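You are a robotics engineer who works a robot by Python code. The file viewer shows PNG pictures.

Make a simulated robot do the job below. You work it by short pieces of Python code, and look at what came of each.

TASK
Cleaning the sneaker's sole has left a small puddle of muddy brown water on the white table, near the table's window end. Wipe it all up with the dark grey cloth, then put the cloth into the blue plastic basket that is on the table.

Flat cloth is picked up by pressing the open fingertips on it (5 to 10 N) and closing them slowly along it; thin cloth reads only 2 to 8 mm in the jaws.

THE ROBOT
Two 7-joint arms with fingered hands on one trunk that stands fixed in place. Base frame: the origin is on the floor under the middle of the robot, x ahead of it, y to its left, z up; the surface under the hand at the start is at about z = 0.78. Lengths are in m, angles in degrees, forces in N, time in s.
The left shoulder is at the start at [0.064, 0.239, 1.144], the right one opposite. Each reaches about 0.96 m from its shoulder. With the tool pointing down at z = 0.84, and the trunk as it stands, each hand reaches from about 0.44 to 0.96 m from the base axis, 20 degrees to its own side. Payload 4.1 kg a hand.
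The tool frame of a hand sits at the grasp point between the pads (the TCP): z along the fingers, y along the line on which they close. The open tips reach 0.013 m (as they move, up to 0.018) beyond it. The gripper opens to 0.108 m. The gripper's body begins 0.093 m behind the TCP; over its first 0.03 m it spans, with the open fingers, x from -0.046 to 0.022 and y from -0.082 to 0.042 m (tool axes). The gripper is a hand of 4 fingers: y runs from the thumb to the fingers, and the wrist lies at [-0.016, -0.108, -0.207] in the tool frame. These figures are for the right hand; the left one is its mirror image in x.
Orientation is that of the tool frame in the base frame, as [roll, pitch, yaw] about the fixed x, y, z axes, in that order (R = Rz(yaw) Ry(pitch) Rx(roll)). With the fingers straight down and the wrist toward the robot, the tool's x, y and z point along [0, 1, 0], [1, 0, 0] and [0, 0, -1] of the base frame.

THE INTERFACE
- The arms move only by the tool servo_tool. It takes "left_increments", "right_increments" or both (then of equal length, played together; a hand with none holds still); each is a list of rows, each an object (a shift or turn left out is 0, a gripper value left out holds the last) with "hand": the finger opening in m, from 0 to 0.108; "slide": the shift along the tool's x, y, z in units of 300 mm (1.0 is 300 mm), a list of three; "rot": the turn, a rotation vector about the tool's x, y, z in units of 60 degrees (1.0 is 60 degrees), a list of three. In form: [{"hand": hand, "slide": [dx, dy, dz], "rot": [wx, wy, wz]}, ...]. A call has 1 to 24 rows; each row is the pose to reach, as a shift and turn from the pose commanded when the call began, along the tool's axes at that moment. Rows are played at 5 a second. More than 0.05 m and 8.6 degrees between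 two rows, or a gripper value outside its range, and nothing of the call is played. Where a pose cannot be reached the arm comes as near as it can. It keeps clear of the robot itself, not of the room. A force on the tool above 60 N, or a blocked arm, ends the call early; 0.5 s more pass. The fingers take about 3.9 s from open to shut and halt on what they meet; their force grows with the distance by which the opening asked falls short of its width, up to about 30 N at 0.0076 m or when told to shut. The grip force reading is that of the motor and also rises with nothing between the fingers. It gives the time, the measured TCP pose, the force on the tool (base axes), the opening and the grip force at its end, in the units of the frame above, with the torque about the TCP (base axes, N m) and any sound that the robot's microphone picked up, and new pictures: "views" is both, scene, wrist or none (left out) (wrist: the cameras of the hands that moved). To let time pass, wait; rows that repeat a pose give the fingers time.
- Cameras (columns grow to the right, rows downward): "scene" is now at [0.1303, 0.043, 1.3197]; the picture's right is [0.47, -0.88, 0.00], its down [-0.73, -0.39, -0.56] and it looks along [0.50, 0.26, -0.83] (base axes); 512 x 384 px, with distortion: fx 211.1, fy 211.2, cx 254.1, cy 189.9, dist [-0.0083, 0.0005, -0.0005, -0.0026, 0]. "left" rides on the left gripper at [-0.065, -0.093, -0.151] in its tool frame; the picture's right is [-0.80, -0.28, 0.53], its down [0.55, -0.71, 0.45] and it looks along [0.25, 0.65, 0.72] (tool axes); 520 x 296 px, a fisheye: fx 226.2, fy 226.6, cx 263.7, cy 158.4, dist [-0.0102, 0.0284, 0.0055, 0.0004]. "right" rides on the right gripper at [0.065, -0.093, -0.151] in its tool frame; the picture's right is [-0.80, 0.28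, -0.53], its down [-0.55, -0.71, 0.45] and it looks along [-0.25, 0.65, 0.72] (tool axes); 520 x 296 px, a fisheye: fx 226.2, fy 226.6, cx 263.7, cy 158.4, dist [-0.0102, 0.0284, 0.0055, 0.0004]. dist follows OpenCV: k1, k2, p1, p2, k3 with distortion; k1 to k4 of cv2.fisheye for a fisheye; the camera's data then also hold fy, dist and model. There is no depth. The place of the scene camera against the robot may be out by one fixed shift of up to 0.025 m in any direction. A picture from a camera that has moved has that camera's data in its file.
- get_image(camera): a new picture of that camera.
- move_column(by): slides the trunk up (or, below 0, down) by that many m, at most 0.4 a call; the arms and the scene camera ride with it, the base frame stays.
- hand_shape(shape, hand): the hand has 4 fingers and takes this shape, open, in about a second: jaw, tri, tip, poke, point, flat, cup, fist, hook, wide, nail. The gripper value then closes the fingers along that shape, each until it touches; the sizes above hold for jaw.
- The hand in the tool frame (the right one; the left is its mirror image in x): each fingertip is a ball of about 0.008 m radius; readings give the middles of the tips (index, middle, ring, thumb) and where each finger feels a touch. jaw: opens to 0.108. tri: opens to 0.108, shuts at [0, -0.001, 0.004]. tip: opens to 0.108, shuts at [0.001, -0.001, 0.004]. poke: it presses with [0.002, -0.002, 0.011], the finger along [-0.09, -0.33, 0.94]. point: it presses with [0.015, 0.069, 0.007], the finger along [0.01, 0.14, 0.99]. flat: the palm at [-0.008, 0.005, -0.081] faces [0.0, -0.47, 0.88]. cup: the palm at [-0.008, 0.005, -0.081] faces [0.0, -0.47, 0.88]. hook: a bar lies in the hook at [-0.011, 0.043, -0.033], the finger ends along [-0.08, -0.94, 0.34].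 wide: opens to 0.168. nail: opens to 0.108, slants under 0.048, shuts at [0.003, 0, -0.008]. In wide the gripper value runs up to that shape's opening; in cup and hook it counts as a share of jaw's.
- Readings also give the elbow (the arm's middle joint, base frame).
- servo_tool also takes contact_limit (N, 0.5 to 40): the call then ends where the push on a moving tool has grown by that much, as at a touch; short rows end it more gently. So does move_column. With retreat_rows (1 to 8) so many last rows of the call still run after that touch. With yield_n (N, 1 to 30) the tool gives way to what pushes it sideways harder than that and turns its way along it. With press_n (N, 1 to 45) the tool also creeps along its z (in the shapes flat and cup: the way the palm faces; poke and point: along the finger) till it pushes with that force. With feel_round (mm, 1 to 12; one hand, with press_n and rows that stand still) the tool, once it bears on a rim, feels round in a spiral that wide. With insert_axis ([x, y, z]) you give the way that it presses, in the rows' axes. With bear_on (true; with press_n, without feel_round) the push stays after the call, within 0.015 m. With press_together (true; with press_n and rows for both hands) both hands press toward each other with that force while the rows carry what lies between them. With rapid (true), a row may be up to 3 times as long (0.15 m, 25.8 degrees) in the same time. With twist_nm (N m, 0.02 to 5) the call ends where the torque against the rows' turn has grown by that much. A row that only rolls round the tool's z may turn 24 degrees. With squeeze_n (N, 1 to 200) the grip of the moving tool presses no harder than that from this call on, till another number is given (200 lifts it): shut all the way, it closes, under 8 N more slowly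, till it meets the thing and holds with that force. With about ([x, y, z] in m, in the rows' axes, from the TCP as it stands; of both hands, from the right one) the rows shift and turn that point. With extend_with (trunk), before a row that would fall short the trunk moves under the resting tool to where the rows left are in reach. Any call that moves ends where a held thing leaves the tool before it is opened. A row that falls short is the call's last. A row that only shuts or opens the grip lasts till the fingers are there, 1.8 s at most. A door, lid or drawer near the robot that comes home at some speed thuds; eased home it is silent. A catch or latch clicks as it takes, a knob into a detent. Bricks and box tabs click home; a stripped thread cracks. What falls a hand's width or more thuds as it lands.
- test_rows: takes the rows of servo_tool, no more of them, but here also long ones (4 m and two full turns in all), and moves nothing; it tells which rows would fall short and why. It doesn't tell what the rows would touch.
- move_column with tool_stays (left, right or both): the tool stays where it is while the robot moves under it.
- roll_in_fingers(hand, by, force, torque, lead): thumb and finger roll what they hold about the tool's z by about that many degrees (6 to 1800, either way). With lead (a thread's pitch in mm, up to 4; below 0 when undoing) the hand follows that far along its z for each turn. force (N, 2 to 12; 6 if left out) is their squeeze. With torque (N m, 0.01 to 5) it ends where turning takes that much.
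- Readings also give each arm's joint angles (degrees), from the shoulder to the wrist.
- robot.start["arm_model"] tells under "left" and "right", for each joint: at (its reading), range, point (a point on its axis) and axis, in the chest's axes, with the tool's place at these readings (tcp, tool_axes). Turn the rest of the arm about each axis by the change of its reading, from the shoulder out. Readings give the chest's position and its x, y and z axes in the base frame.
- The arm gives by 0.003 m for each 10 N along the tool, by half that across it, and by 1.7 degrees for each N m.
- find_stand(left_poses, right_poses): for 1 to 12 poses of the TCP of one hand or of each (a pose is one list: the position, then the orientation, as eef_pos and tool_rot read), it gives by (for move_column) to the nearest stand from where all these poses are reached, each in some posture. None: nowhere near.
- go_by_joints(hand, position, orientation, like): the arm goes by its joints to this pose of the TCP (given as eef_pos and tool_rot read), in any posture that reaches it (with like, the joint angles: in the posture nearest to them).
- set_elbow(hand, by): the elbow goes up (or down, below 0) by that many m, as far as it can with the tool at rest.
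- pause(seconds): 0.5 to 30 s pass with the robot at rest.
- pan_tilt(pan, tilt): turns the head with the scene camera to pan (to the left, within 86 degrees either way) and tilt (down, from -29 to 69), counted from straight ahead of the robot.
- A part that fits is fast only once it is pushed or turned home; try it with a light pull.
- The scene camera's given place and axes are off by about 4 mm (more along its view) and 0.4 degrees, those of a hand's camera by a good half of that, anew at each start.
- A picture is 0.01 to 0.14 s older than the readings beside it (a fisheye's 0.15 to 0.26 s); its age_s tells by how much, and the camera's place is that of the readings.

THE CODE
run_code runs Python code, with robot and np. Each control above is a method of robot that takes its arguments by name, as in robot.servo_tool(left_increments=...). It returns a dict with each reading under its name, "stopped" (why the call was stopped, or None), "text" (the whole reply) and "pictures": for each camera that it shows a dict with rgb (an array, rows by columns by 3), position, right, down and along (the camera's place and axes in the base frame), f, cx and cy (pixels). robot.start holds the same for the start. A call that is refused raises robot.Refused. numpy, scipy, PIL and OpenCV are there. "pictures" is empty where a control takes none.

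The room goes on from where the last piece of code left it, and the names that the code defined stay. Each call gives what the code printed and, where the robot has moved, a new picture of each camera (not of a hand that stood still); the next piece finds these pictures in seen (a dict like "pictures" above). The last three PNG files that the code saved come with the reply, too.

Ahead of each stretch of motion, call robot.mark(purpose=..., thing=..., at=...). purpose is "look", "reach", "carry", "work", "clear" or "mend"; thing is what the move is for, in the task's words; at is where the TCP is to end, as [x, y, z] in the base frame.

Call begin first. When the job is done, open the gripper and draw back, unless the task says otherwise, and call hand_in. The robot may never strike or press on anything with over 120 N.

Request:
begin()

```text
The code runs in /workdir/runs/start0.
time_s: 0.0
left_eef_pos: [0.4148, 0.5321, 1.0628]
left_tool_rot: [-179.9, 0.1, 90.1]
left_force: [1.3, 0.2, 0.4]
left_wrist_torque: [-0.02, 0.02, -0.01]
left_opening: 0.1076
left_grip_force: 0.1
left_shape: jaw
left_fingertips: [[-0.0082, 0.0608, 0.0036], [0.0104, 0.0624, 0.0044], [0.0277, 0.0622, -0.0004], [0.0074, -0.0616, 0.0017]]
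left_joint angles: [-15.2, 74.6, 47.7, 132.8, 82.4, -91.3, 27.7]
left_elbow: [0.0358, 0.6151, 1.0655]
right_eef_pos: [0.6297, 0.0177, 1.1168]
right_tool_rot: [-180.0, 0.0, 90.1]
right_force: [-0.2, 0.6, 0.0]
right_wrist_torque: [0.02, 0.01, 0.0]
right_opening: 0.1079
right_grip_force: 0.0
right_shape: jaw
right_fingertips: [[0.0093, 0.0607, 0.0039], [-0.0108, 0.0622, 0.0036], [-0.028, 0.0616, -0.0008], [-0.0067, -0.0613, 0.0016]]
right_joint angles: [100.5, 39.9, -64.5, 89.4, -109.2, 90.6, -110.6]
right_elbow: [0.4483, -0.3232, 1.2778]
trunk travel left (down, up): [-0.65, 0.29]
chest position: [0.0028, 0.003, 1.143]
chest axes: [[1.0, 0.0004, -0.0032], [-0.0004, 1.0, -0.0019], [0.0032, 0.0019, 1.0]]
head pan, tilt: [28.0, 55.7]
at 0 s; pictures: scene, right, left
```

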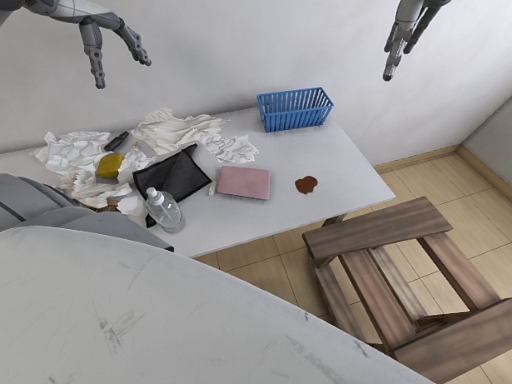

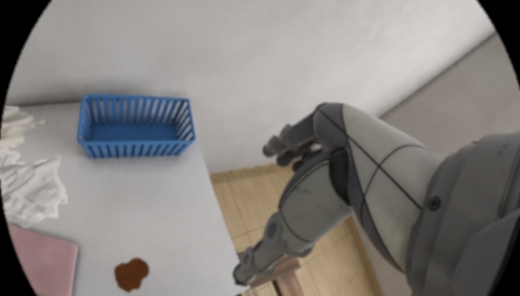

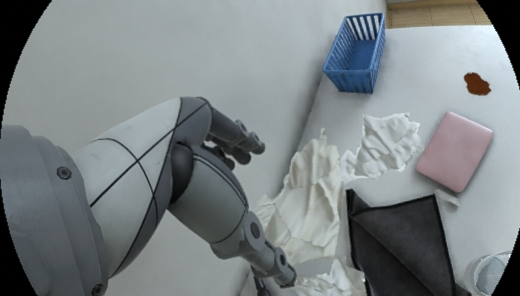

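```python
from PIL import Image
import cv2
print(robot.start.keys())
print(robot.start['arm_model'])
for k,p in robot.start['pictures'].items():
    print(k,{a:b for a,b in p.items() if a!='rgb'})
    im=Image.fromarray(p['rgb']); im.resize((im.width*3,im.height*3),Image.LANCZOS).save(f'{k}0.png')
```

```text
dict_keys(['stopped', 'text', 'time_s', 'left_eef_pos', 'left_tool_rot', 'left_force', 'left_wrist_torque', 'left_opening', 'left_grip_force', 'left_shape', 'left_fingertips', 'left_joint angles', 'left_elbow', 'right_eef_pos', 'right_tool_rot', 'right_force', 'right_wrist_torque', 'right_opening', 'right_grip_force', 'right_shape', 'right_fingertips', 'right_joint angles', 'right_elbow', 'trunk travel left (down, up)', 'chest position', 'chest axes', 'head pan, tilt', 'pictures', 'arm_model'])
{'left': {'at': [-15.22, 74.62, 47.72, 132.8, 82.38, -91.31, 27.65], 'range': [[-66.0, 170.0], [-23.0, 147.0], [-147.0, 147.0], [2.0, 144.0], [-164.0, 164.0], [-115.0, 115.0], [-172.0, 172.0]], 'point': [[0.0664, 0.1635, 0.0008], [0.0606, 0.2368, 0.0017], [0.0445, 0.347, -0.0266], [0.0324, 0.612, -0.0758], [0.1195, 0.5905, -0.0118], [0.2986, 0.5438, 0.131], [0.3319, 0.5439, 0.0873]], 'axis': [[0.0009, -0.9548, -0.2974], [0.9657, 0.0781, -0.2476], [0.1406, -0.9591, 0.2458], [0.5676, -0.1254, -0.8137], [-0.6907, 0.4653, -0.5535], [-0.3688, -0.8851, -0.2838], [-0.606, -0.0025, 0.7954]], 'slides': [False, False, False, False, False, False, False], 'tcp': [0.4079, 0.5282, -0.0754], 'tool_axes': [[-0.0004, 1.0, 0.0029], [1.0, 0.0004, 0.0053], [0.0053, 0.0029, -1.0]]}, 'right': {'at': [100.5, 39.85, -64.54, 89.4, -109.16, 90.58, -110.58], 'range': [[-66.0, 170.0], [-23.0, 147.0], [-147.0, 147.0], [2.0, 144.0], [-164.0, 164.0], [-115.0, 115.0], [-172.0, 172.0]], 'point': [[0.0664, -0.1679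, 0.0002], [0.0877, -0.2339, 0.0247], [0.1918, -0.2705, 0.0565], [0.443, -0.3264, 0.1376], [0.5003, -0.2379, 0.1699], [0.5129, -0.0049, 0.1832], [0.5462, -0.0047, 0.1395]], 'axis': [[-0.0009, -0.9559, 0.2937], [0.1852, -0.2888, -0.9393], [0.9065, -0.319, 0.2768], [-0.3304, -0.1274, 0.9352], [0.2725, 0.9358, 0.2237], [-0.7452, 0.3524, -0.5662], [0.6059, 0.0029, -0.7956]], 'slides': [False, False, False, False, False, False, False], 'tcp': [0.6222, 0.012, -0.0231], 'tool_axes': [[-0.001, 1.0, 0.0029], [1.0, 0.001, 0.0051], [0.0051, 0.0029, -1.0]]}}
scene {'position': array([0.1303, 0.043 , 1.3197]), 'right': array([ 4.692e-01, -8.831e-01,  2.000e-04]), 'down': array([-0.7312, -0.3886, -0.5607]), 'along': array([ 0.4952,  0.2629, -0.828 ]), 'f': 211.1, 'cx': 254.1, 'cy': 189.9, 'fy': 211.2, 'dist': array([-0.0083,  0.0005, -0.0005, -0.0026,  0.    ]), 'model': 'radial', 'age_s': 0.136}
right {'position': array([0.5369, 0.0837, 1.2674]), 'right': array([ 0.284 , -0.7971,  0.5328]), 'down': array([-0.7067, -0.5497, -0.4455]), 'along': array([ 0.648 , -0.2501, -0.7195]), 'f': 226.2, 'cx': 263.7, 'cy': 158.4, 'fy': 226.6, 'dist': array([-0.0102,  0.0284,  0.0055,  0.0004]), 'model': 'fisheye', 'age_s': 0.191}
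left {'position': array([0.3217, 0.468 , 1.2135]), 'right': array([-0.283 , -0.7986, -0.5312]), 'down': array([-0.7069,  0.5479, -0.4472]), 'along': array([ 0.6481,  0.249 , -0.7196]), 'f': 226.2, 'cx': 263.7, 'cy': 158.4, 'fy': 226.6, 'dist': array([-0.0102,  0.0284,  0.0055,  0.0004]), 'model': 'fisheye', 'age_s': 0.191}
at 0 s; pictures: scene0.png, right0.png, left0.png
```

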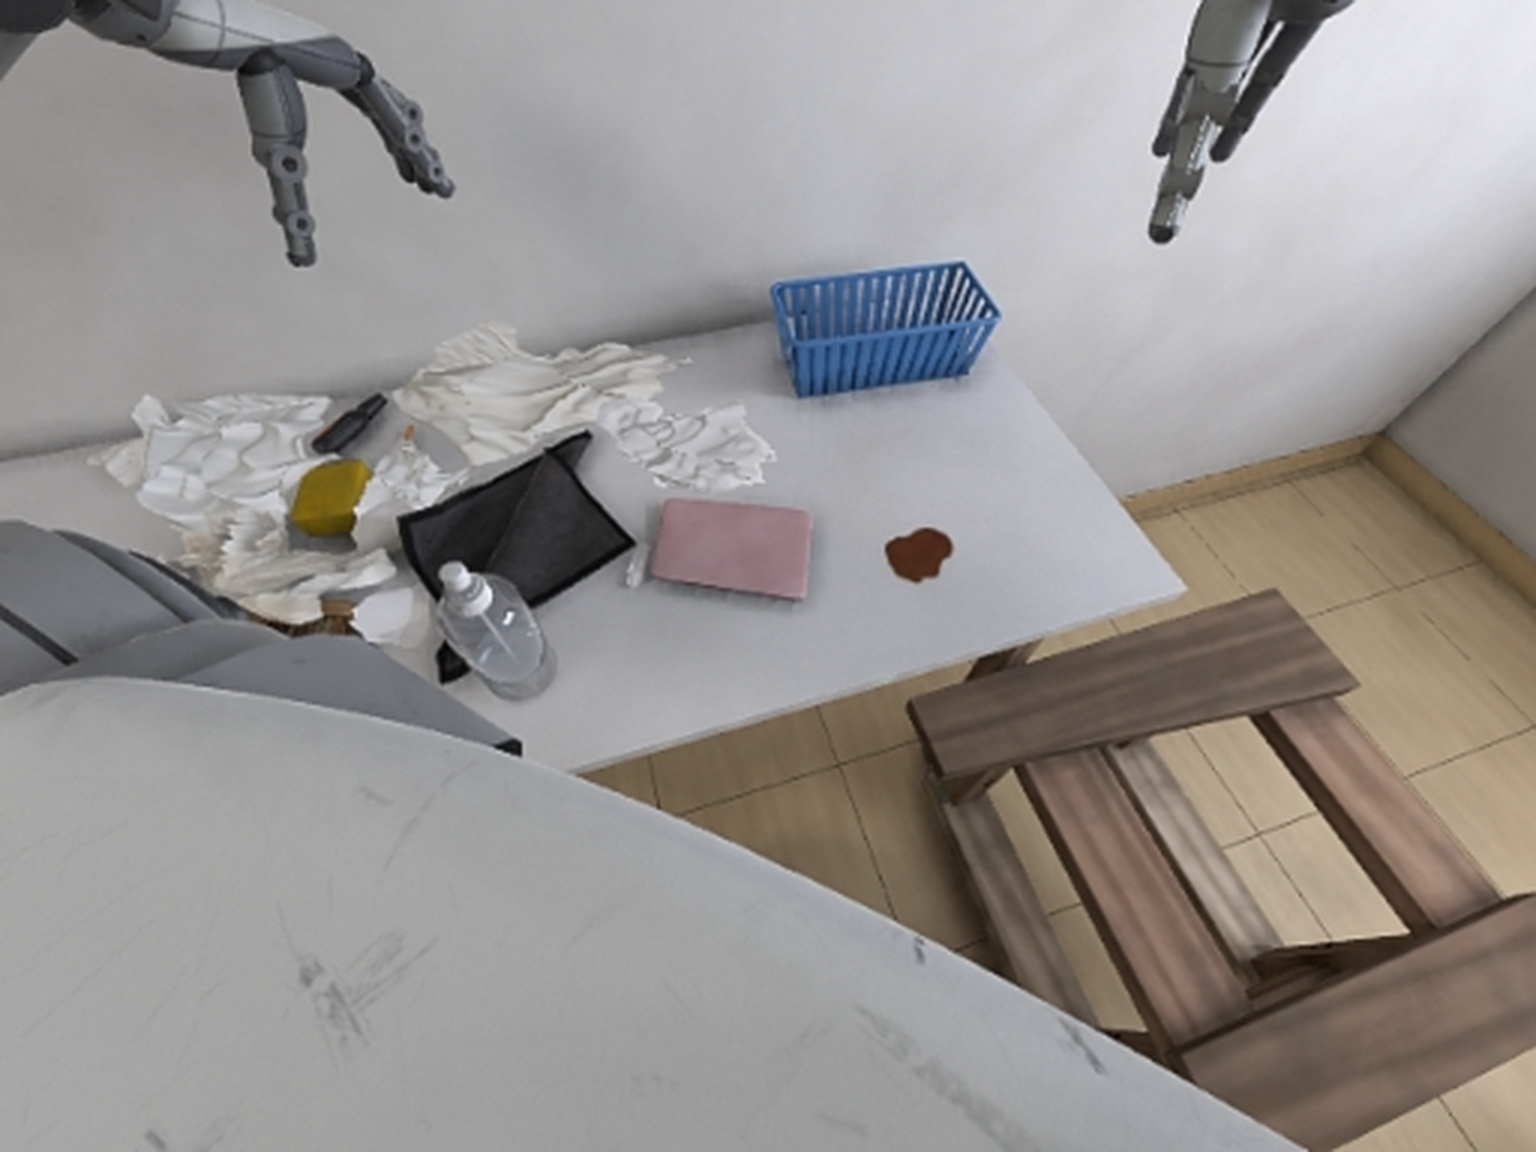

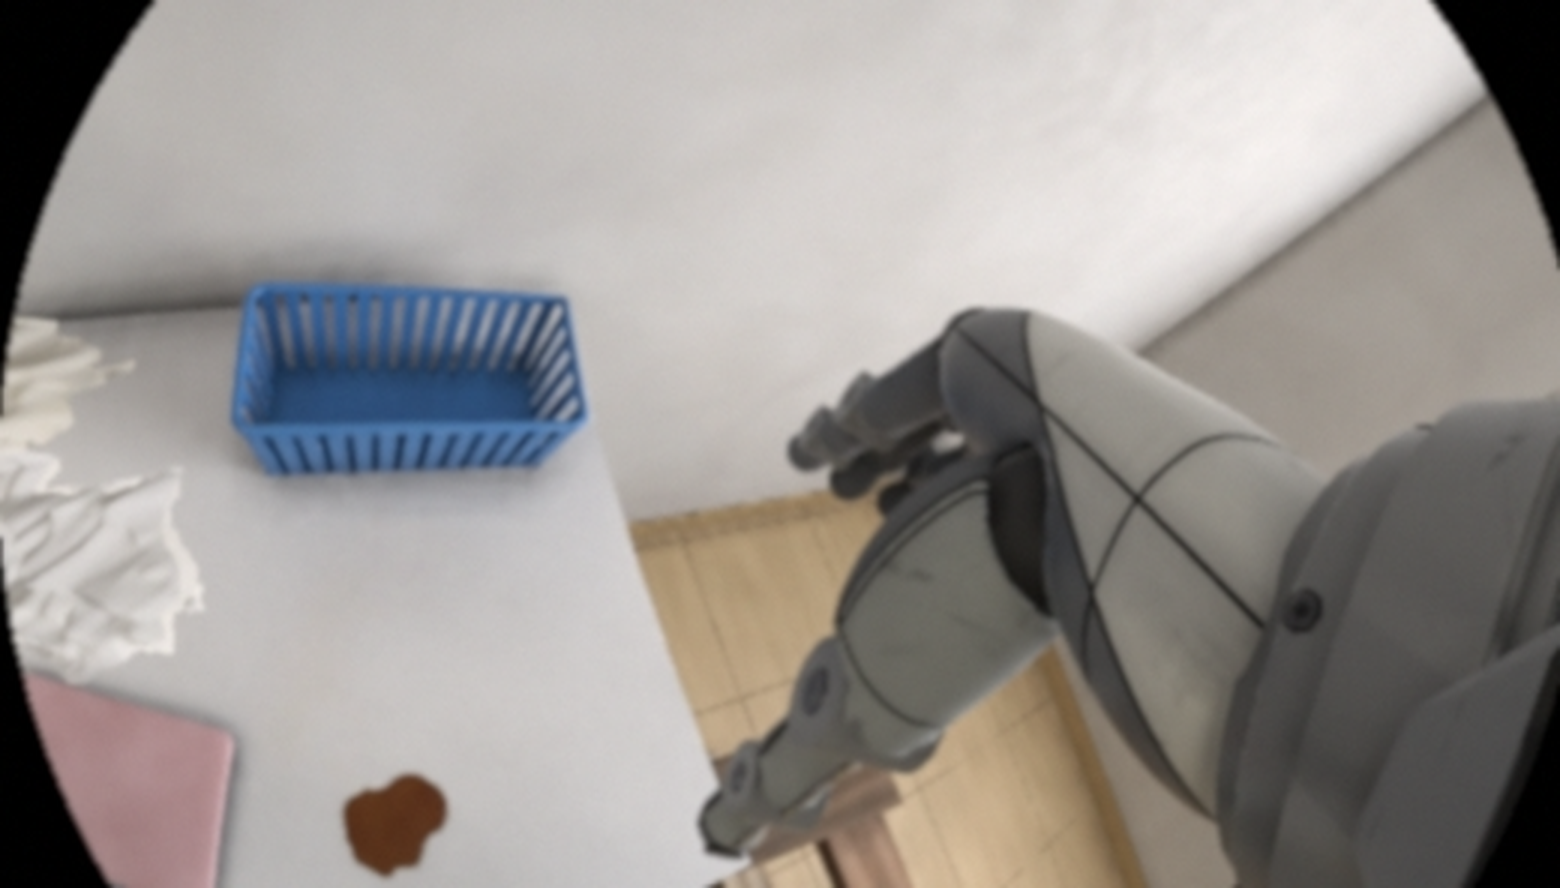

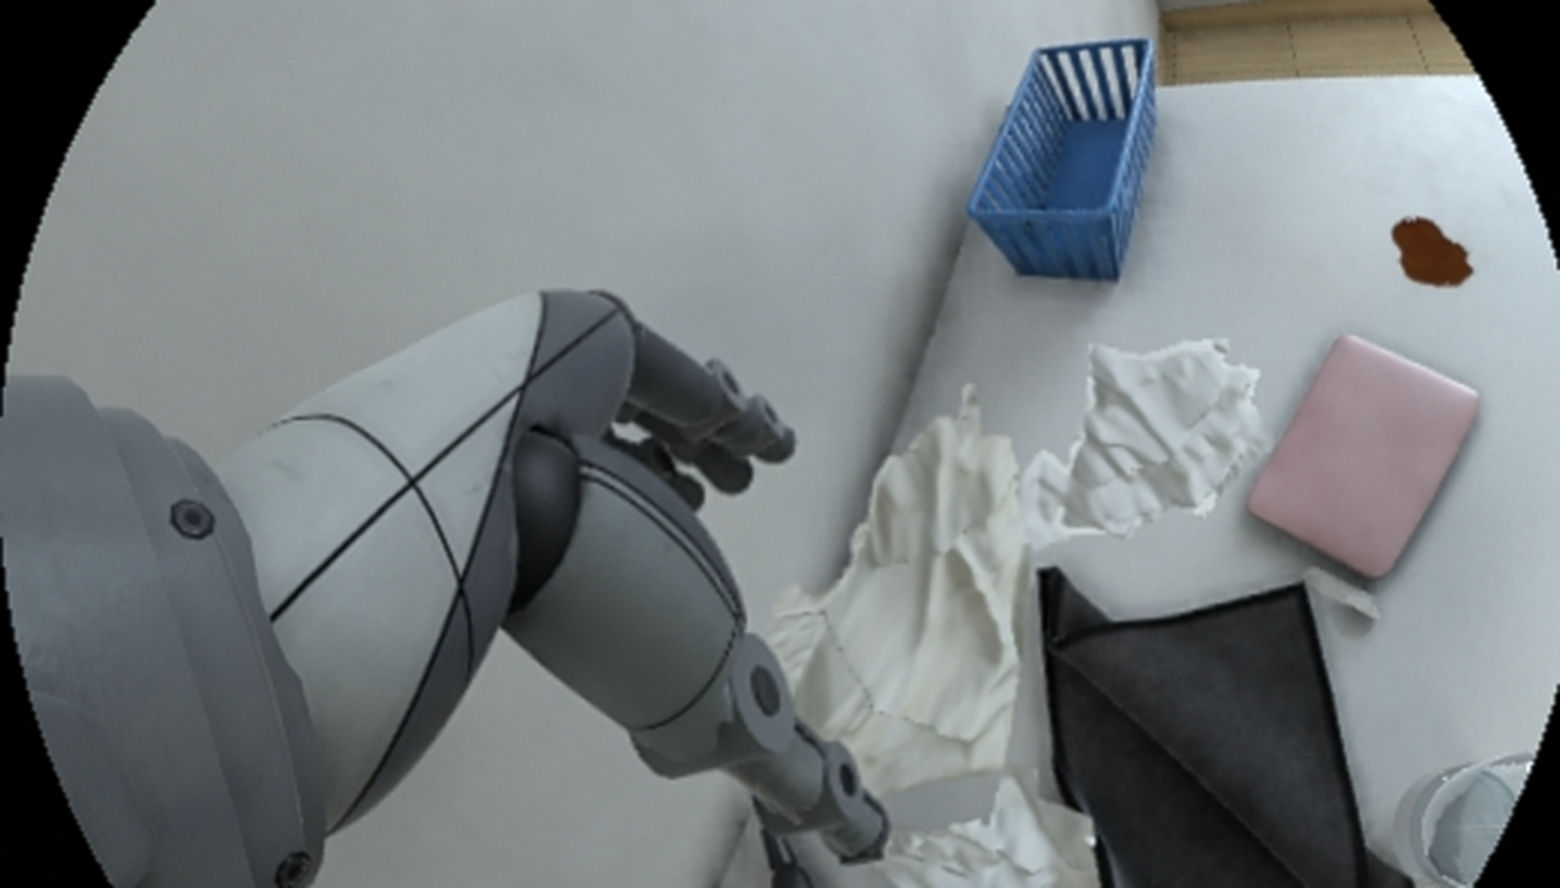

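```python
from scipy.spatial.transform import Rotation as Rot
def Kof(p): return np.array([[p['f'],0,p['cx']],[0,p['fy'],p['cy']],[0,0,1.]])
def Rc(p):
    M=np.stack([p['right'],p['down'],p['along']],1); u,s,vt=np.linalg.svd(M); return u@vt
def ray(p,u,v):
    pt=np.array([[[u,v]]],float)
    if p['model']=='fisheye': n=cv2.fisheye.undistortPoints(pt,Kof(p),np.array(p['dist'],float))[0,0]
    else: n=cv2.undistortPoints(pt,Kof(p),np.array(p['dist'],float))[0,0]
    d=Rc(p)@np.array([n[0],n[1],1]); return np.array(p['position'],float),d/np.linalg.norm(d)
def proj(p,P):
    P=np.atleast_2d(P).astype(float); c=(P-p['position'])@Rc(p)
    if p['model']=='fisheye':
        r=np.hypot(c[:,0],c[:,1]); th=np.arctan2(r,c[:,2]); k=p['dist']
        td=th*(1+k[0]*th**2+k[1]*th**4+k[2]*th**6+k[3]*th**8); r=np.maximum(r,1e-9)
        return np.stack([p['f']*td*c[:,0]/r+p['cx'],p['fy']*td*c[:,1]/r+p['cy']],1)
    return cv2.projectPoints(c,np.zeros(3),np.zeros(3),Kof(p),np.array(p['dist'],float))[0][:,0]
def onz(p,u,v,z):
    o,d=ray(p,u,v); return o+d*(z-o[2])/d[2]
def tri(obs):
    A=np.zeros((3,3));b=np.zeros(3);rs=[]
    for p,u,v in obs:
        o,d=ray(p,u,v);M=np.eye(3)-np.outer(d,d);A+=M;b+=M@o;rs.append((o,M))
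    X=np.linalg.solve(A,b); return X.round(4),[round(float(np.linalg.norm(M@(X-o))),4) for o,M in rs]
def ortho(p,z,xr=(0.2,1.0),yr=(-0.2,0.9),res=0.001,grid=0.05):
    xs=np.arange(xr[1],xr[0],-res);ys=np.arange(yr[1],yr[0],-res)
    X,Y=np.meshgrid(xs,ys,indexing='ij');P=np.stack([X.ravel(),Y.ravel(),np.full(X.size,z)],1)
    uv=proj(p,P).reshape(X.shape+(2,)).astype(np.float32)
    im=cv2.remap(np.ascontiguousarray(p['rgb']),uv[...,0],uv[...,1],cv2.INTER_CUBIC)
    ov=im.copy()
    for x in np.arange(np.ceil(xr[0]/grid)*grid,xr[1],grid):
        r=int(round((xr[1]-x)/res));cv2.line(ov,(0,r),(im.shape[1],r),(0,255,0),1)
    for y in np.arange(np.ceil(yr[0]/grid)*grid,yr[1],grid):
        c=int(round((yr[1]-y)/res));cv2.line(ov,(c,0),(c,im.shape[0]),(0,255,0),1)
    im=cv2.addWeighted(ov,0.25,im,0.75,0)
    for x in np.arange(np.ceil(xr[0]/grid)*grid,xr[1],grid):
        r=int(round((xr[1]-x)/res));cv2.putText(im,f'{x:.2f}',(0,r-2),0,0.4,(255,0,0),1)
    for y in np.arange(np.ceil(yr[0]/grid)*grid,yr[1],grid):
        c=int(round((yr[1]-y)/res));cv2.putText(im,f'{y:.2f}',(c+1,12),0,0.4,(255,0,0),1)
    return im
S0=robot.start['pictures'];sc,rc,lc=S0['scene'],S0['right'],S0['left']
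def t3(*o): return tri([(p,(u+.5)/3-.5,(v+.5)/3-.5) for p,u,v in o])
print('puddle',t3((sc,918,554),(rc,393,823),(lc,1432,252)), t3((rc,393,823),(lc,1432,252)))
print('pink c',t3((sc,811,511),(rc,235,735),(lc,1345,333)), t3((rc,235,735),(lc,1345,333)))
print('basket FL',t3((sc,775,286),(rc,254,289),(lc,972,210)))
print('basket NL',t3((sc,795,346),(rc,239,424),(lc,1112,214)))
print('basket NR',t3((sc,999,317),(rc,585,423),(lc,1151,41)))
print('basket FR',t3((sc,963,263),(rc,566,299),(lc,1039,48)))
print('basket bottom NL',t3((sc,798,396),(rc,269,475),(lc,1118,281)))
print('cloth corner',t3((sc,636,543),(lc,1305,583)))
print('cloth corner',t3((sc,589,432),(lc,1048,567)))
print('cloth corner',t3((sc,546,451),(lc,1052,645)))
for k in S0: Image.fromarray(ortho(S0[k],0.78)).save(f'o_{k}.png')
```

```text
puddle (array([0.5307, 0.0798, 0.7934]), [0.0055, 0.0013, 0.0065]) (array([0.5295, 0.0779, 0.7857]), [0.0026, 0.0026])
pink c (array([0.5228, 0.1958, 0.8002]), [0.0076, 0.0036, 0.0082]) (array([0.5216, 0.1936, 0.789 ]), [0.0027, 0.0027])
basket FL (array([0.7537, 0.36  , 0.8786]), [0.0084, 0.0051, 0.0049])
basket NL (array([0.6681, 0.2889, 0.8767]), [0.0068, 0.0024, 0.0072])
basket NR (array([0.8197, 0.1065, 0.8798]), [0.0078, 0.0028, 0.006])
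basket FR (array([0.9081, 0.1774, 0.8806]), [0.0069, 0.0039, 0.004])
basket bottom NL (array([0.6835, 0.2894, 0.7924]), [0.009, 0.0051, 0.0068])
cloth corner (array([0.4036, 0.3396, 0.8005]), [0.0061, 0.0061])
cloth corner (array([0.5039, 0.4694, 0.8104]), [0.0055, 0.0055])
cloth corner (array([0.4561, 0.4913, 0.8135]), [0.005, 0.005])
at 0 s; pictures: o_scene.png, o_right.png, o_left.png
```

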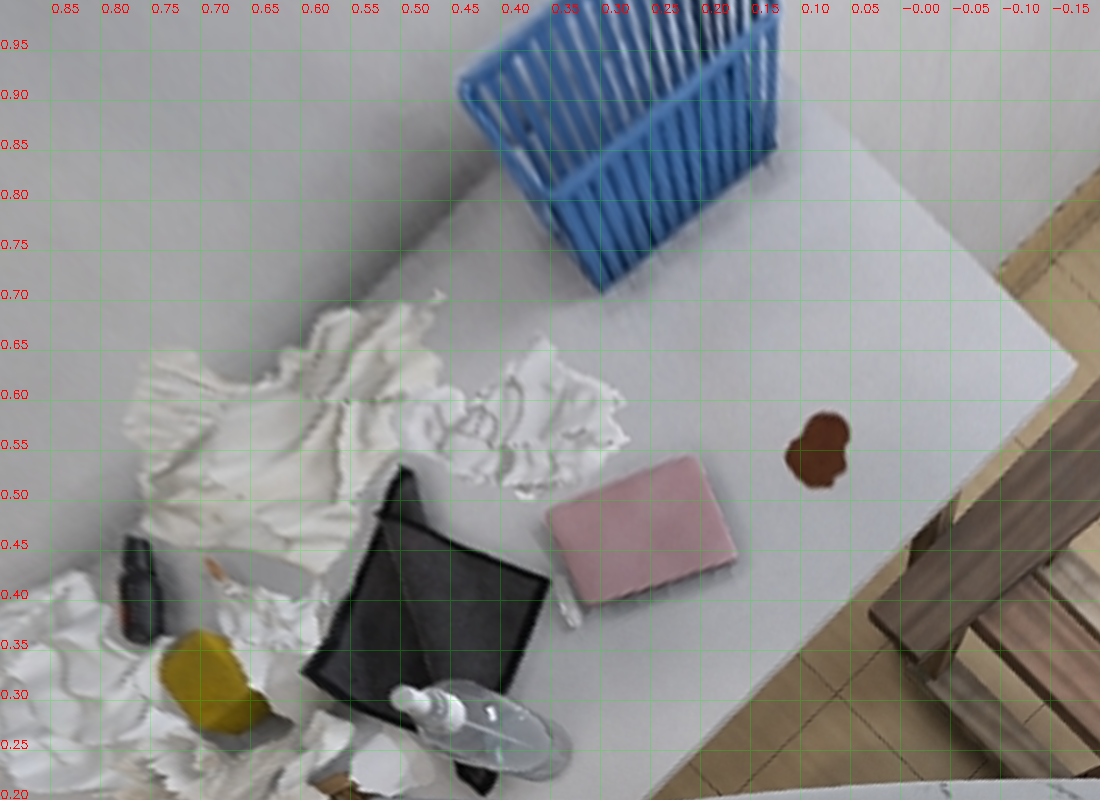

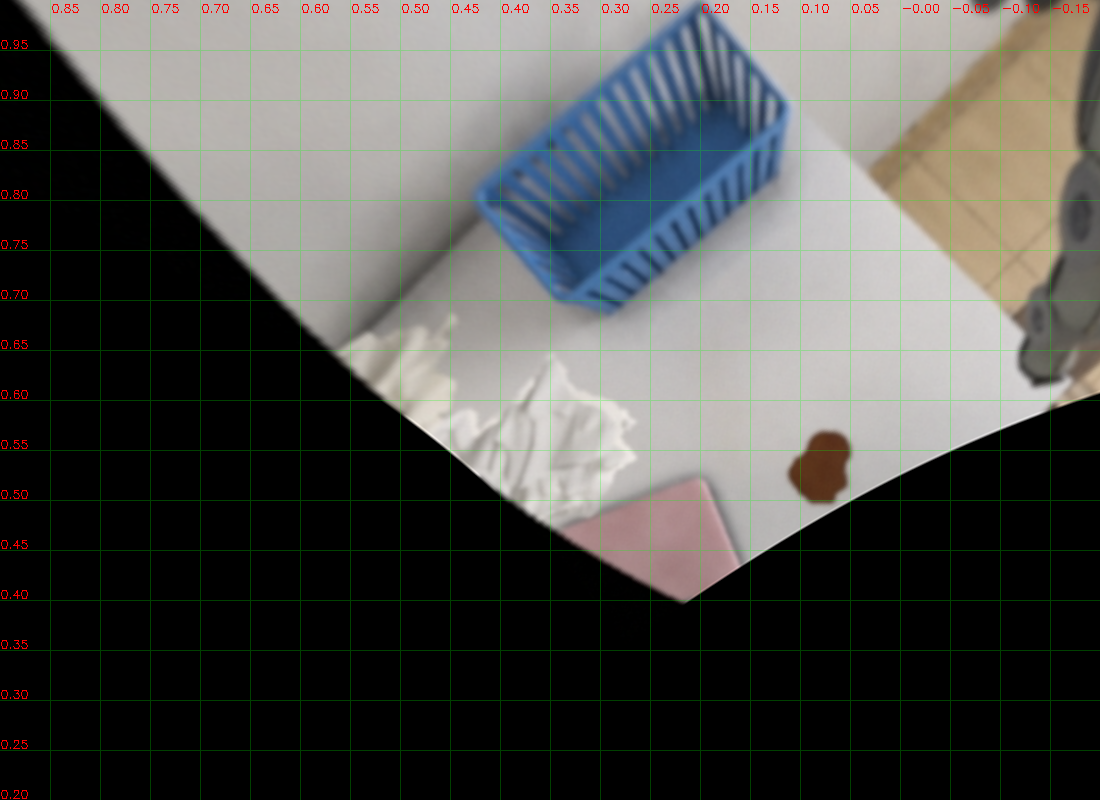

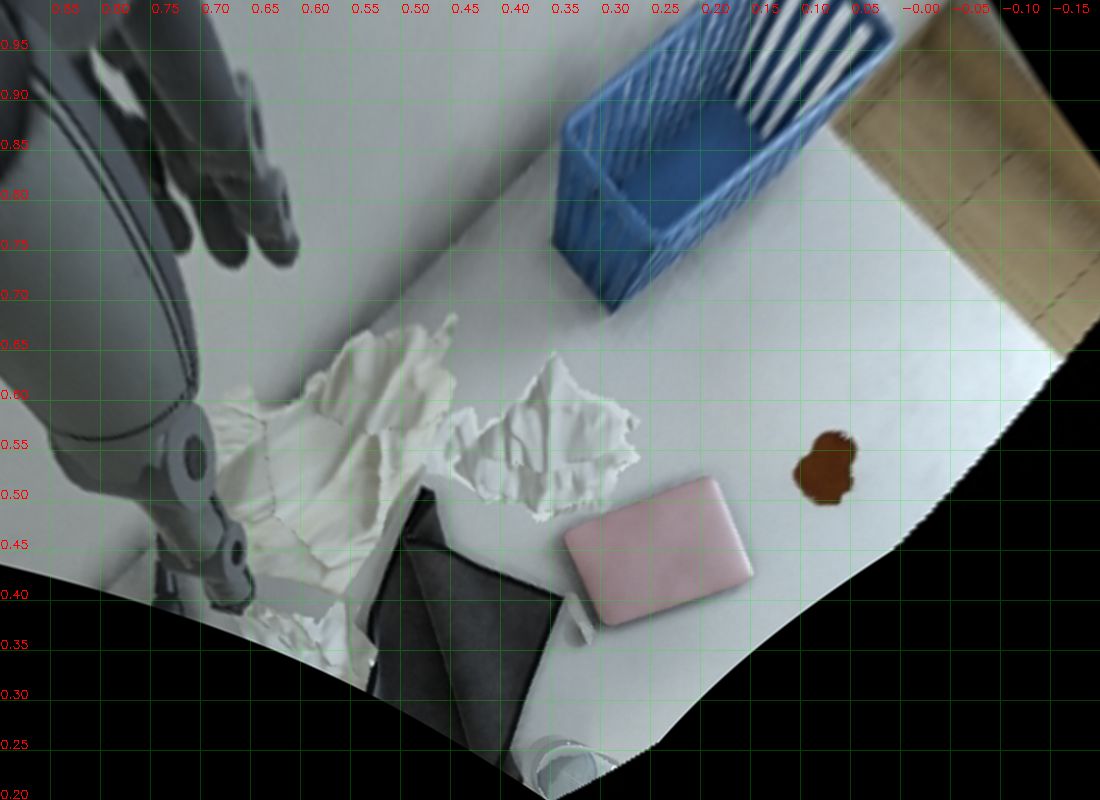

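```python
def crop(p,u0,v0,u1,v1,s,name,gamma=1.0):
    a=p['rgb'][v0:v1,u0:u1].astype(float)/255
    a=(a**gamma*255).astype(np.uint8)
    a=cv2.resize(a,None,fx=s,fy=s,interpolation=cv2.INTER_CUBIC)
    for u in range((u0//10+1)*10,u1,10):
        c=int((u-u0+.5)*s);cv2.line(a,(c,0),(c,8),(255,0,0),1);cv2.putText(a,str(u),(c-12,20),0,0.4,(255,0,0),1)
    for v in range((v0//10+1)*10,v1,10):
        r=int((v-v0+.5)*s);cv2.line(a,(0,r),(8,r),(255,0,0),1);cv2.putText(a,str(v),(10,r+4),0,0.4,(255,0,0),1)
    Image.fromarray(a).save(name)
crop(sc,90,120,240,245,9,'c1.png',0.6)
crop(lc,280,160,520,296,6,'c2.png',0.6)
from scipy.optimize import least_squares
obs=[((918,554),(393,823),(1432,252)),((811,511),(235,735),(1345,333)),((775,286),(254,289),(972,210)),((795,346),(239,424),(1112,214)),((999,317),(585,423),(1151,41)),((963,263),(566,299),(1039,48)),((798,396),(269,475),(1118,281)),((742,402),(180,468),(1090,344)),((692,360),(135,366),(969,384))]
f3=lambda q:((q[0]+.5)/3-.5,(q[1]+.5)/3-.5)
Ps=[tri([(rc,*f3(o[1])),(lc,*f3(o[2]))]) for o in obs]
for p in Ps: print(p)
def res(x):
    q=dict(sc);q['position']=sc['position']+x[:3]
    return np.concatenate([proj(q,P[0])[0]-f3(o[0]) for P,o in zip(Ps,obs)])
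r=least_squares(res,np.zeros(3));print(r.x,r.fun.round(1))
SOFF=r.x
def fix(p):
    q=dict(p);q['position']=np.array(p['position'])+SOFF;return q
```

```text
(array([0.5295, 0.0779, 0.7857]), [0.0026, 0.0026])
(array([0.5216, 0.1936, 0.789 ]), [0.0027, 0.0027])
(array([0.7547, 0.3611, 0.8712]), [0.0012, 0.0012])
(array([0.6691, 0.2884, 0.8695]), [0.0032, 0.0032])
(array([0.8224, 0.105 , 0.8716]), [0.0005, 0.0005])
(array([0.9102, 0.1771, 0.8745]), [0.0009, 0.0009])
(array([0.6852, 0.2889, 0.7806]), [0.0001, 0.0001])
(array([0.646 , 0.3468, 0.7833]), [0.0002, 0.0002])
(array([0.685 , 0.4447, 0.7792]), [0.0009, 0.0009])
[-0.00816252 -0.0031394  -0.01067874] [-0.2 -0.7  0.4  0.9 -0.4  0.   0.5 -0.5 -0.3 -0.1 -0.3 -0.7  0.3  0.9
  0.2 -0.3 -0.3  0.5]
at 0 s; pictures: c1.png, c2.png
```

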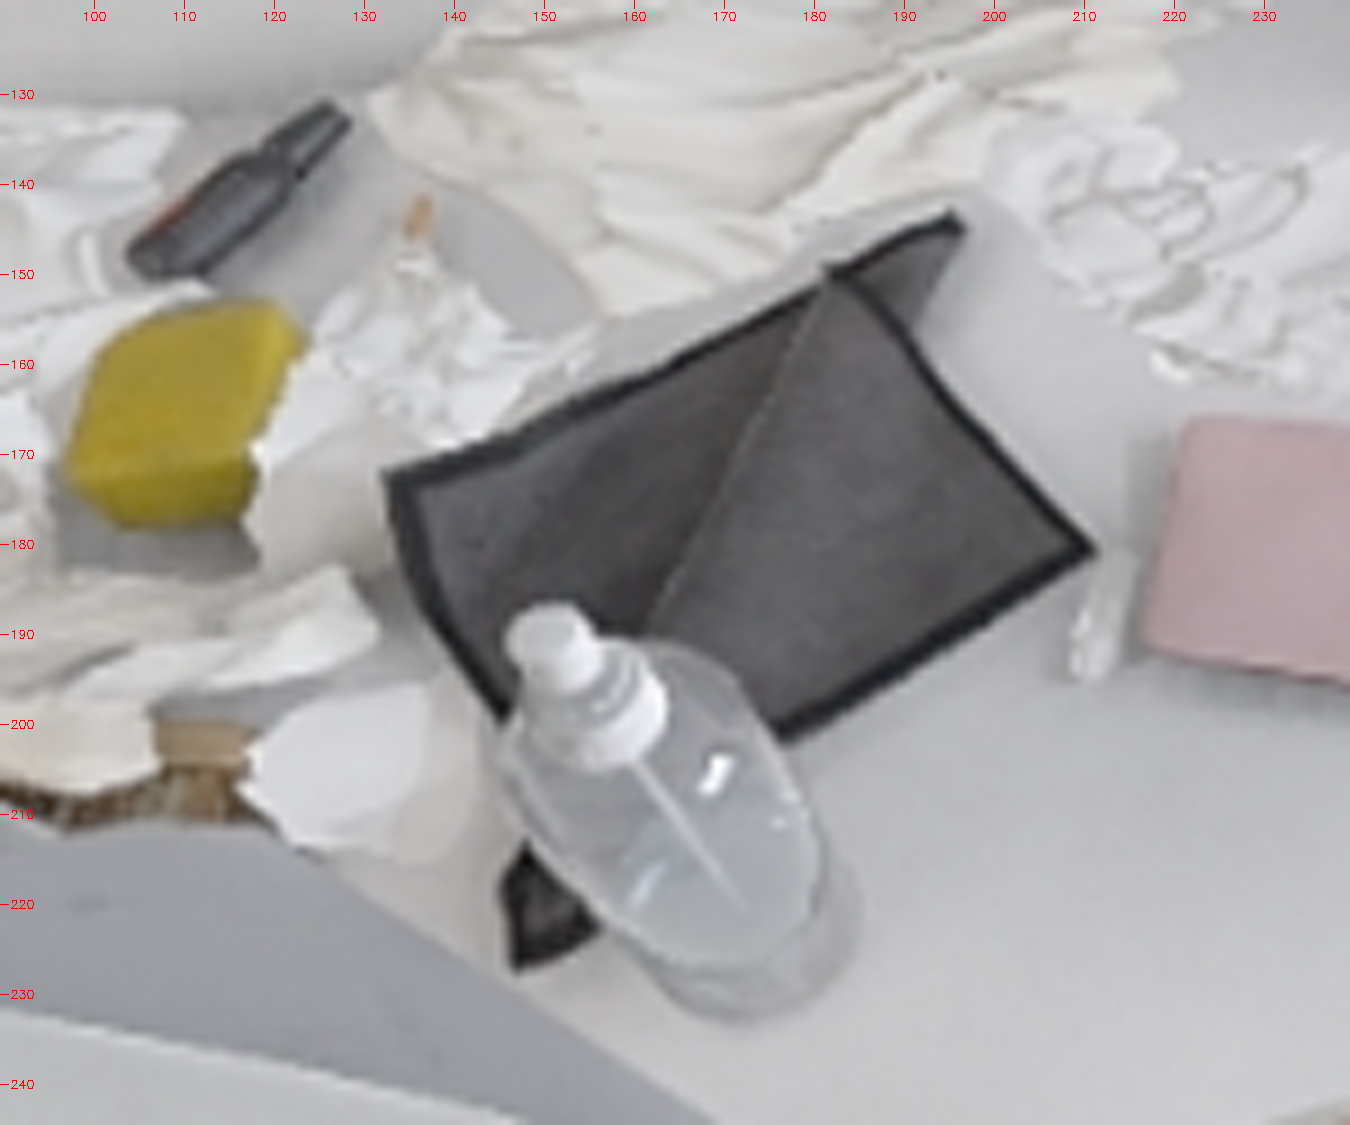

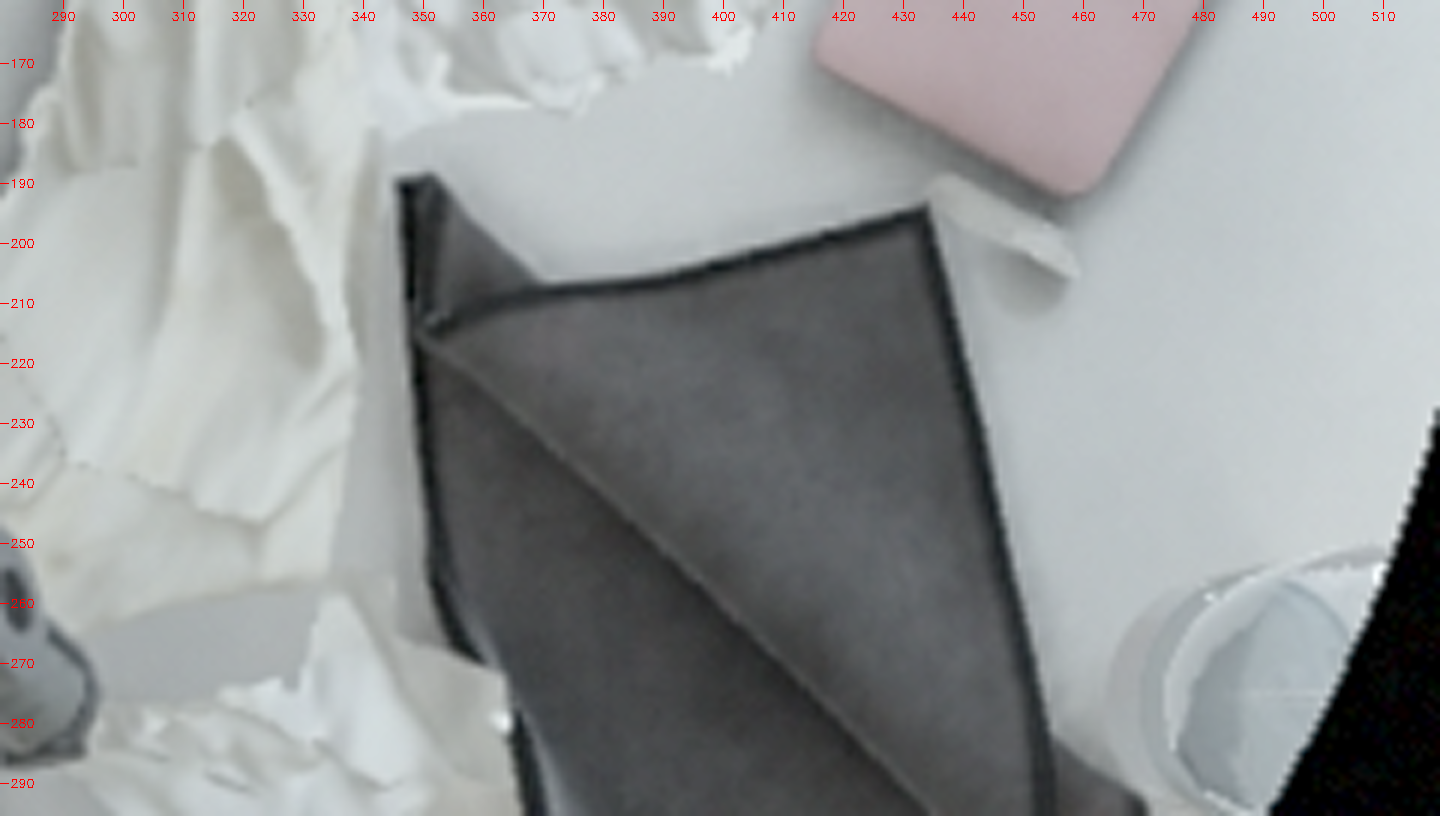

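```python
s=fix(sc)
print('R corner',tri([(s,211,180.3),(lc,434,194)]))
print('far corner',tri([(s,195.5,143),(lc,346,189)]))
print('pleat',tri([(s,181.7,149.7),(lc,349,215.5)]))
for z in (0.78,0.80,0.82,0.84,0.86): print(z,'left corner',onz(s,132,172,z).round(3),proj(lc,onz(s,132,172,z)).round(0))
print('near corner',onz(s,146.5,227,0.785))
print('bottle base',onz(s,172,220,0.78),onz(lc,497,283,0.78))
for z in (0.9,0.93,0.95,0.97,1.0): print(z,'bottle top',onz(s,150.5,190.5,z).round(3))
print('small white',tri([(s,211,194.5),(lc,458,204)]),tri([(s,214,181),(lc,436,190)]))
Image.fromarray(np.hstack([ortho(s,0.785,(0.1,0.65),(0.2,0.75),0.0007),ortho(lc,0.785,(0.1,0.65),(0.2,0.75),0.0007)])).save('o2.png')
AM=robot.start['arm_model']
def fk(side,q,st=None):
    st=st or robot.start
    m=AM[side];T=np.eye(4);pts=[]
    for i in range(7):
        a=np.array(m['axis'][i]);a=a/np.linalg.norm(a);p=np.array(m['point'][i])
        pts.append(T[:3,:3]@p+T[:3,3])
        R=Rot.from_rotvec(a*np.radians(q[i]-m['at'][i])).as_matrix()
        A=np.eye(4);A[:3,:3]=R;A[:3,3]=p-R@p;T=T@A
    C=np.array(st['chest axes']).T;c=np.array(st['chest position'])
    tcp=c+C@(T[:3,:3]@np.array(m['tcp'])+T[:3,3]);R=C@T[:3,:3]@np.array(m['tool_axes']).T
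    return tcp,R,np.array([c+C@p for p in pts])
for sd in('left','right'): print(fk(sd,robot.start[sd+'_joint angles']))
```

```text
R corner (array([0.4019, 0.3391, 0.788 ]), [0.0011, 0.0011])
far corner (array([0.5098, 0.4767, 0.7913]), [0.0003, 0.0003])
pleat (array([0.459 , 0.4967, 0.7935]), [0.0015, 0.0015])
0.78 left corner [0.316 0.586 0.78 ] [[340. 303.]]
0.8 left corner [0.309 0.565 0.8  ] [[349. 304.]]
0.82 left corner [0.301 0.544 0.82 ] [[360. 304.]]
0.84 left corner [0.294 0.524 0.84 ] [[372. 304.]]
0.86 left corner [0.287 0.503 0.86 ] [[386. 304.]]
near corner [0.19446948 0.40403608 0.785     ]
bottle base [0.24379617 0.36054096 0.78      ] [0.20845265 0.33031504 0.78      ]
0.9 bottle top [0.252 0.382 0.9  ]
0.93 bottle top [0.242 0.357 0.93 ]
0.95 bottle top [0.236 0.34  0.95 ]
0.97 bottle top [0.23  0.324 0.97 ]
1.0 bottle top [0.22  0.298 1.   ]
small white (array([0.3606, 0.3117, 0.784 ]), [0.0013, 0.0013]) (array([0.4058, 0.3307, 0.7855]), [0.0007, 0.0007])
(array([0.41030655, 0.53103163, 1.06518055]), array([[-1.14279156e-03,  1.00001641e+00,  2.11821154e-03],
       [ 1.00000549e+00,  1.16470488e-03, -2.16246682e-04],
       [-2.17839496e-04,  2.11755307e-03, -1.00002291e+00]]), array([[0.06913716, 0.16652808, 1.14327687],
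       [0.06331802, 0.23982807, 1.14405423],
       [0.04709538, 0.34995853, 1.11555343],
       [0.03476026, 0.61484227, 1.06578603],
       [0.12206982, 0.59351443, 1.12955868],
       [0.30165113, 0.54719382, 1.271879  ],
       [0.33481208, 0.54718237, 1.22807286]]))
(array([0.62523796, 0.01476451, 1.11834593]), array([[-6.90255884e-04,  1.00001424e+00,  2.90685446e-03],
       [ 1.00000570e+00,  7.07833496e-04,  1.13084812e-03],
       [ 1.13263951e-03,  2.90550255e-03, -1.00001927e+00]]), array([[ 0.0692678 , -0.16487306,  1.14330653],
       [ 0.0906726 , -0.23081799,  1.16786377],
       [ 0.19485105, -0.26740636,  1.19942079],
       [ 0.44625963, -0.32327346,  1.27989863],
       [ 0.50366798, -0.23475057,  1.31194461],
       [ 0.51638515, -0.00173791,  1.3249161 ],
       [ 0.54958944, -0.00162519,  1.28114261]]))
at 0 s; pictures: o2.png
```

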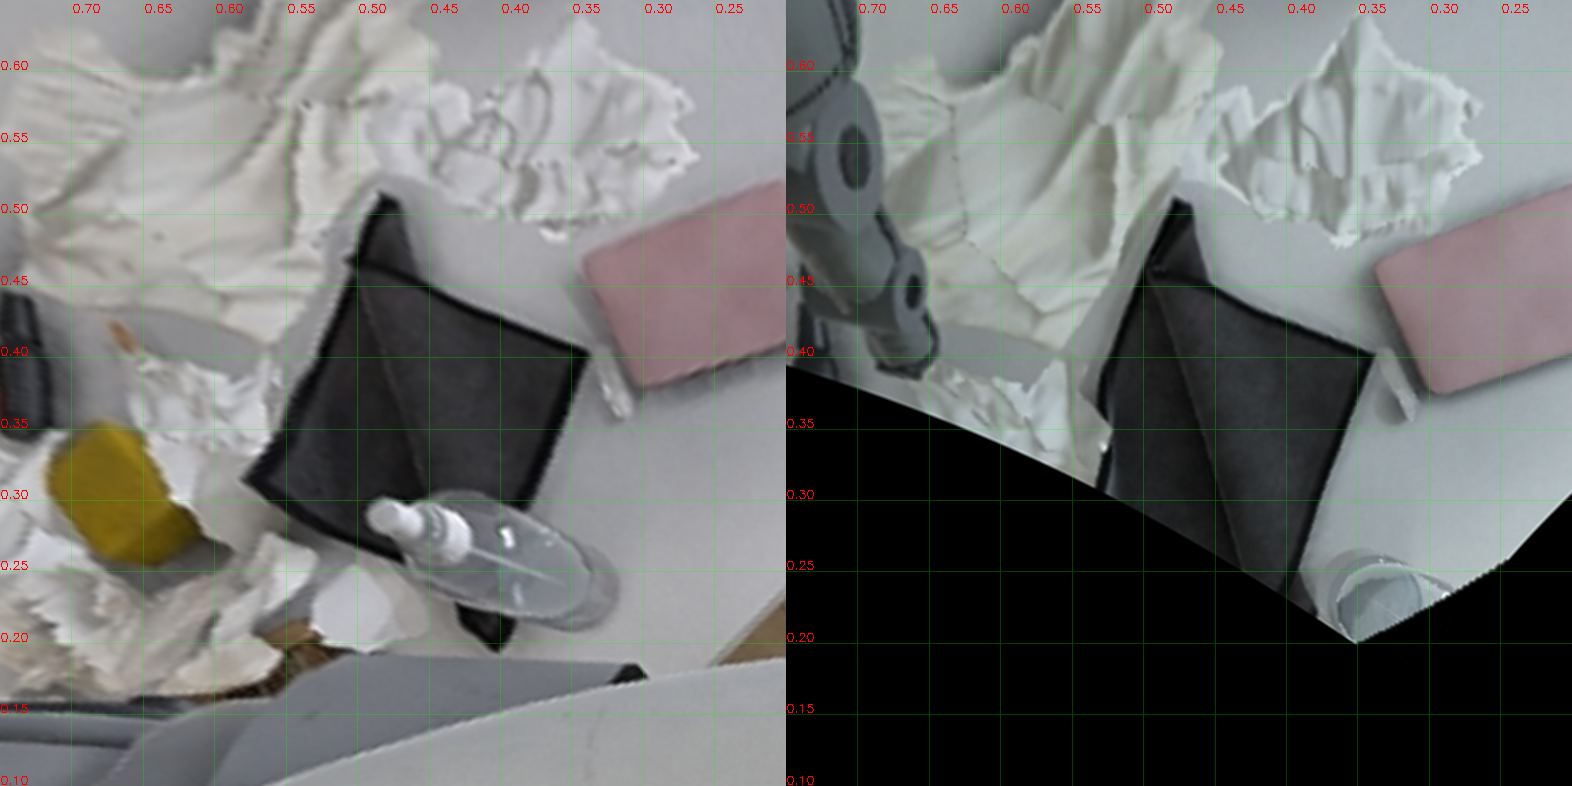

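```python
from scipy.spatial.transform import Slerp
def Rpsi(psi,tilt=0):
    # tool pointing down, tool y at heading psi; tilt about tool x
    return (Rot.from_euler('xyz',[180,0,90+psi],degrees=True)*Rot.from_rotvec([np.radians(tilt),0,0])).as_matrix()
last=robot.start
def pose(side,st=None):
    st=st or last
    return np.array(st[side+'_eef_pos'],float),Rot.from_euler('xyz',st[side+'_tool_rot'],degrees=True).as_matrix()
def rows_from(p0,R0,poses):
    out=[]
    for P,R,h in poses:
        r={'slide':(R0.T@(np.array(P)-p0)/0.3).tolist(),'rot':(Rot.from_matrix(R0.T@R).as_rotvec(degrees=True)/60).tolist()}
        if h is not None: r['hand']=float(h)
        out.append(r)
    return out
def ease(n):
    t=np.arange(1,n+1)/n; return 0.5*(1-np.cos(np.pi*t))*0.7+0.3*t
def line(p0,R0,p1,R1,n,h=None):
    sl=Slerp([0,1],Rot.from_matrix([R0,R1]))
    return [(p0+(np.array(p1)-p0)*u,sl(min(u,1)).as_matrix(),h) for u in ease(n)]
def ik_track(side,q,poses,st=None):
    q=np.array(q,float);out=[]
    for P,R,h in poses:
        for it in range(20):
            t,Rt,pts=fk(side,q,st);e=np.r_[P-t,0.3*Rot.from_matrix(R@Rt.T).as_rotvec()]
            if np.linalg.norm(e)<1e-4:break
            J=np.zeros((6,7))
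            for i in range(7):
                d=q.copy();d[i]+=0.1;t2,R2,_=fk(side,d,st);J[:,i]=np.r_[t2-t,0.3*Rot.from_matrix(R2@Rt.T).as_rotvec()]/np.radians(0.1)
            q+=np.degrees(J.T@np.linalg.solve(J@J.T+1e-4*np.eye(6),e))
        out.append((q.copy(),pts[3],pts[5]))
    return out
p0,R0=pose('left')
G=np.array([0.357,0.44,0.795])
for psi in(-45,-60,-74):
    ps=line(p0,R0,G+[0,0,0.12],Rpsi(psi),14)+line(G+[0,0,0.12],Rpsi(psi),G,Rpsi(psi),5)
    o=ik_track('left',last['left_joint angles'],ps)
    print(psi,[a.round(2) for a in o[13]],[a.round(2) for a in o[-1]])
    print(robot.test_rows(left_increments=rows_from(p0,R0,ps))['text'])
pr,Rr=pose('right')
ps=line(pr,Rr,[0.54,-0.22,1.10],Rpsi(30),14)
print([a.round(2) for a in ik_track('right',last['right_joint angles'],ps)[-1]])
print(robot.test_rows(right_increments=rows_from(pr,Rr,ps))['text'])
print(robot.find_stand(left_poses=[[0.357,0.44,0.79,180,0,25],[0.533,0.078,0.79,180,0,40],[0.789,0.233,0.86,180,0,130],[0.789,0.233,0.86,180,0,40],[0.789,0.233,1.06,180,0,130]])['text'])
```

```text
-45 [array([-20.81,  58.48,  37.29, 140.28,  92.15, -85.05, -15.98]), array([-0.01,  0.57,  0.97]), array([0.29, 0.53, 1.12])] [array([-23.47,  48.56,  22.53, 135.04,  76.57, -78.51, -27.5 ]), array([-0.04,  0.53,  0.91]), array([0.29, 0.53, 1.  ])]
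every row is in reach
left fingertips at the last pose, as now bent (base frame): [[0.393, 0.39, 0.792], [0.407, 0.403, 0.792], [0.42, 0.416, 0.796], [0.318, 0.488, 0.794]]
-60 [array([-17.3 ,  60.54,  36.01, 135.33, 101.41, -89.41, -29.95]), array([0.01, 0.58, 0.98]), array([0.32, 0.54, 1.12])] [array([-20.05,  51.16,  22.33, 130.73,  86.28, -83.83, -41.37]), array([-0.02,  0.54,  0.92]), array([0.32, 0.54, 1.  ])]
every row is in reach
left fingertips at the last pose, as now bent (base frame): [[0.379, 0.382, 0.792], [0.396, 0.391, 0.792], [0.411, 0.4, 0.796], [0.332, 0.496, 0.794]]
-74 [array([-13.38,  62.68,  33.25, 131.02, 108.31, -94.44, -41.72]), array([0.03, 0.59, 0.98]), array([0.34, 0.55, 1.12])] [array([-16.28,  53.53,  20.57, 126.87,  93.11, -89.65, -53.01]), array([0.01, 0.55, 0.93]), array([0.34, 0.55, 1.  ])]
every row is in reach
left fingertips at the last pose, as now bent (base frame): [[0.364, 0.379, 0.792], [0.383, 0.383, 0.792], [0.4, 0.388, 0.796], [0.346, 0.5, 0.794]]
[array([  77.13,   81.69,  -52.1 ,  112.14,  -86.52,   68.76, -157.95]), array([ 0.28, -0.56,  1.24]), array([ 0.45, -0.29,  1.31])]
every row is in reach
right fingertips at the last pose, as now bent (base frame): [[0.587, -0.184, 1.095], [0.597, -0.2, 1.095], [0.606, -0.216, 1.099], [0.489, -0.259, 1.098]]
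by: 0.0
at 0 s; pictures: scene
```

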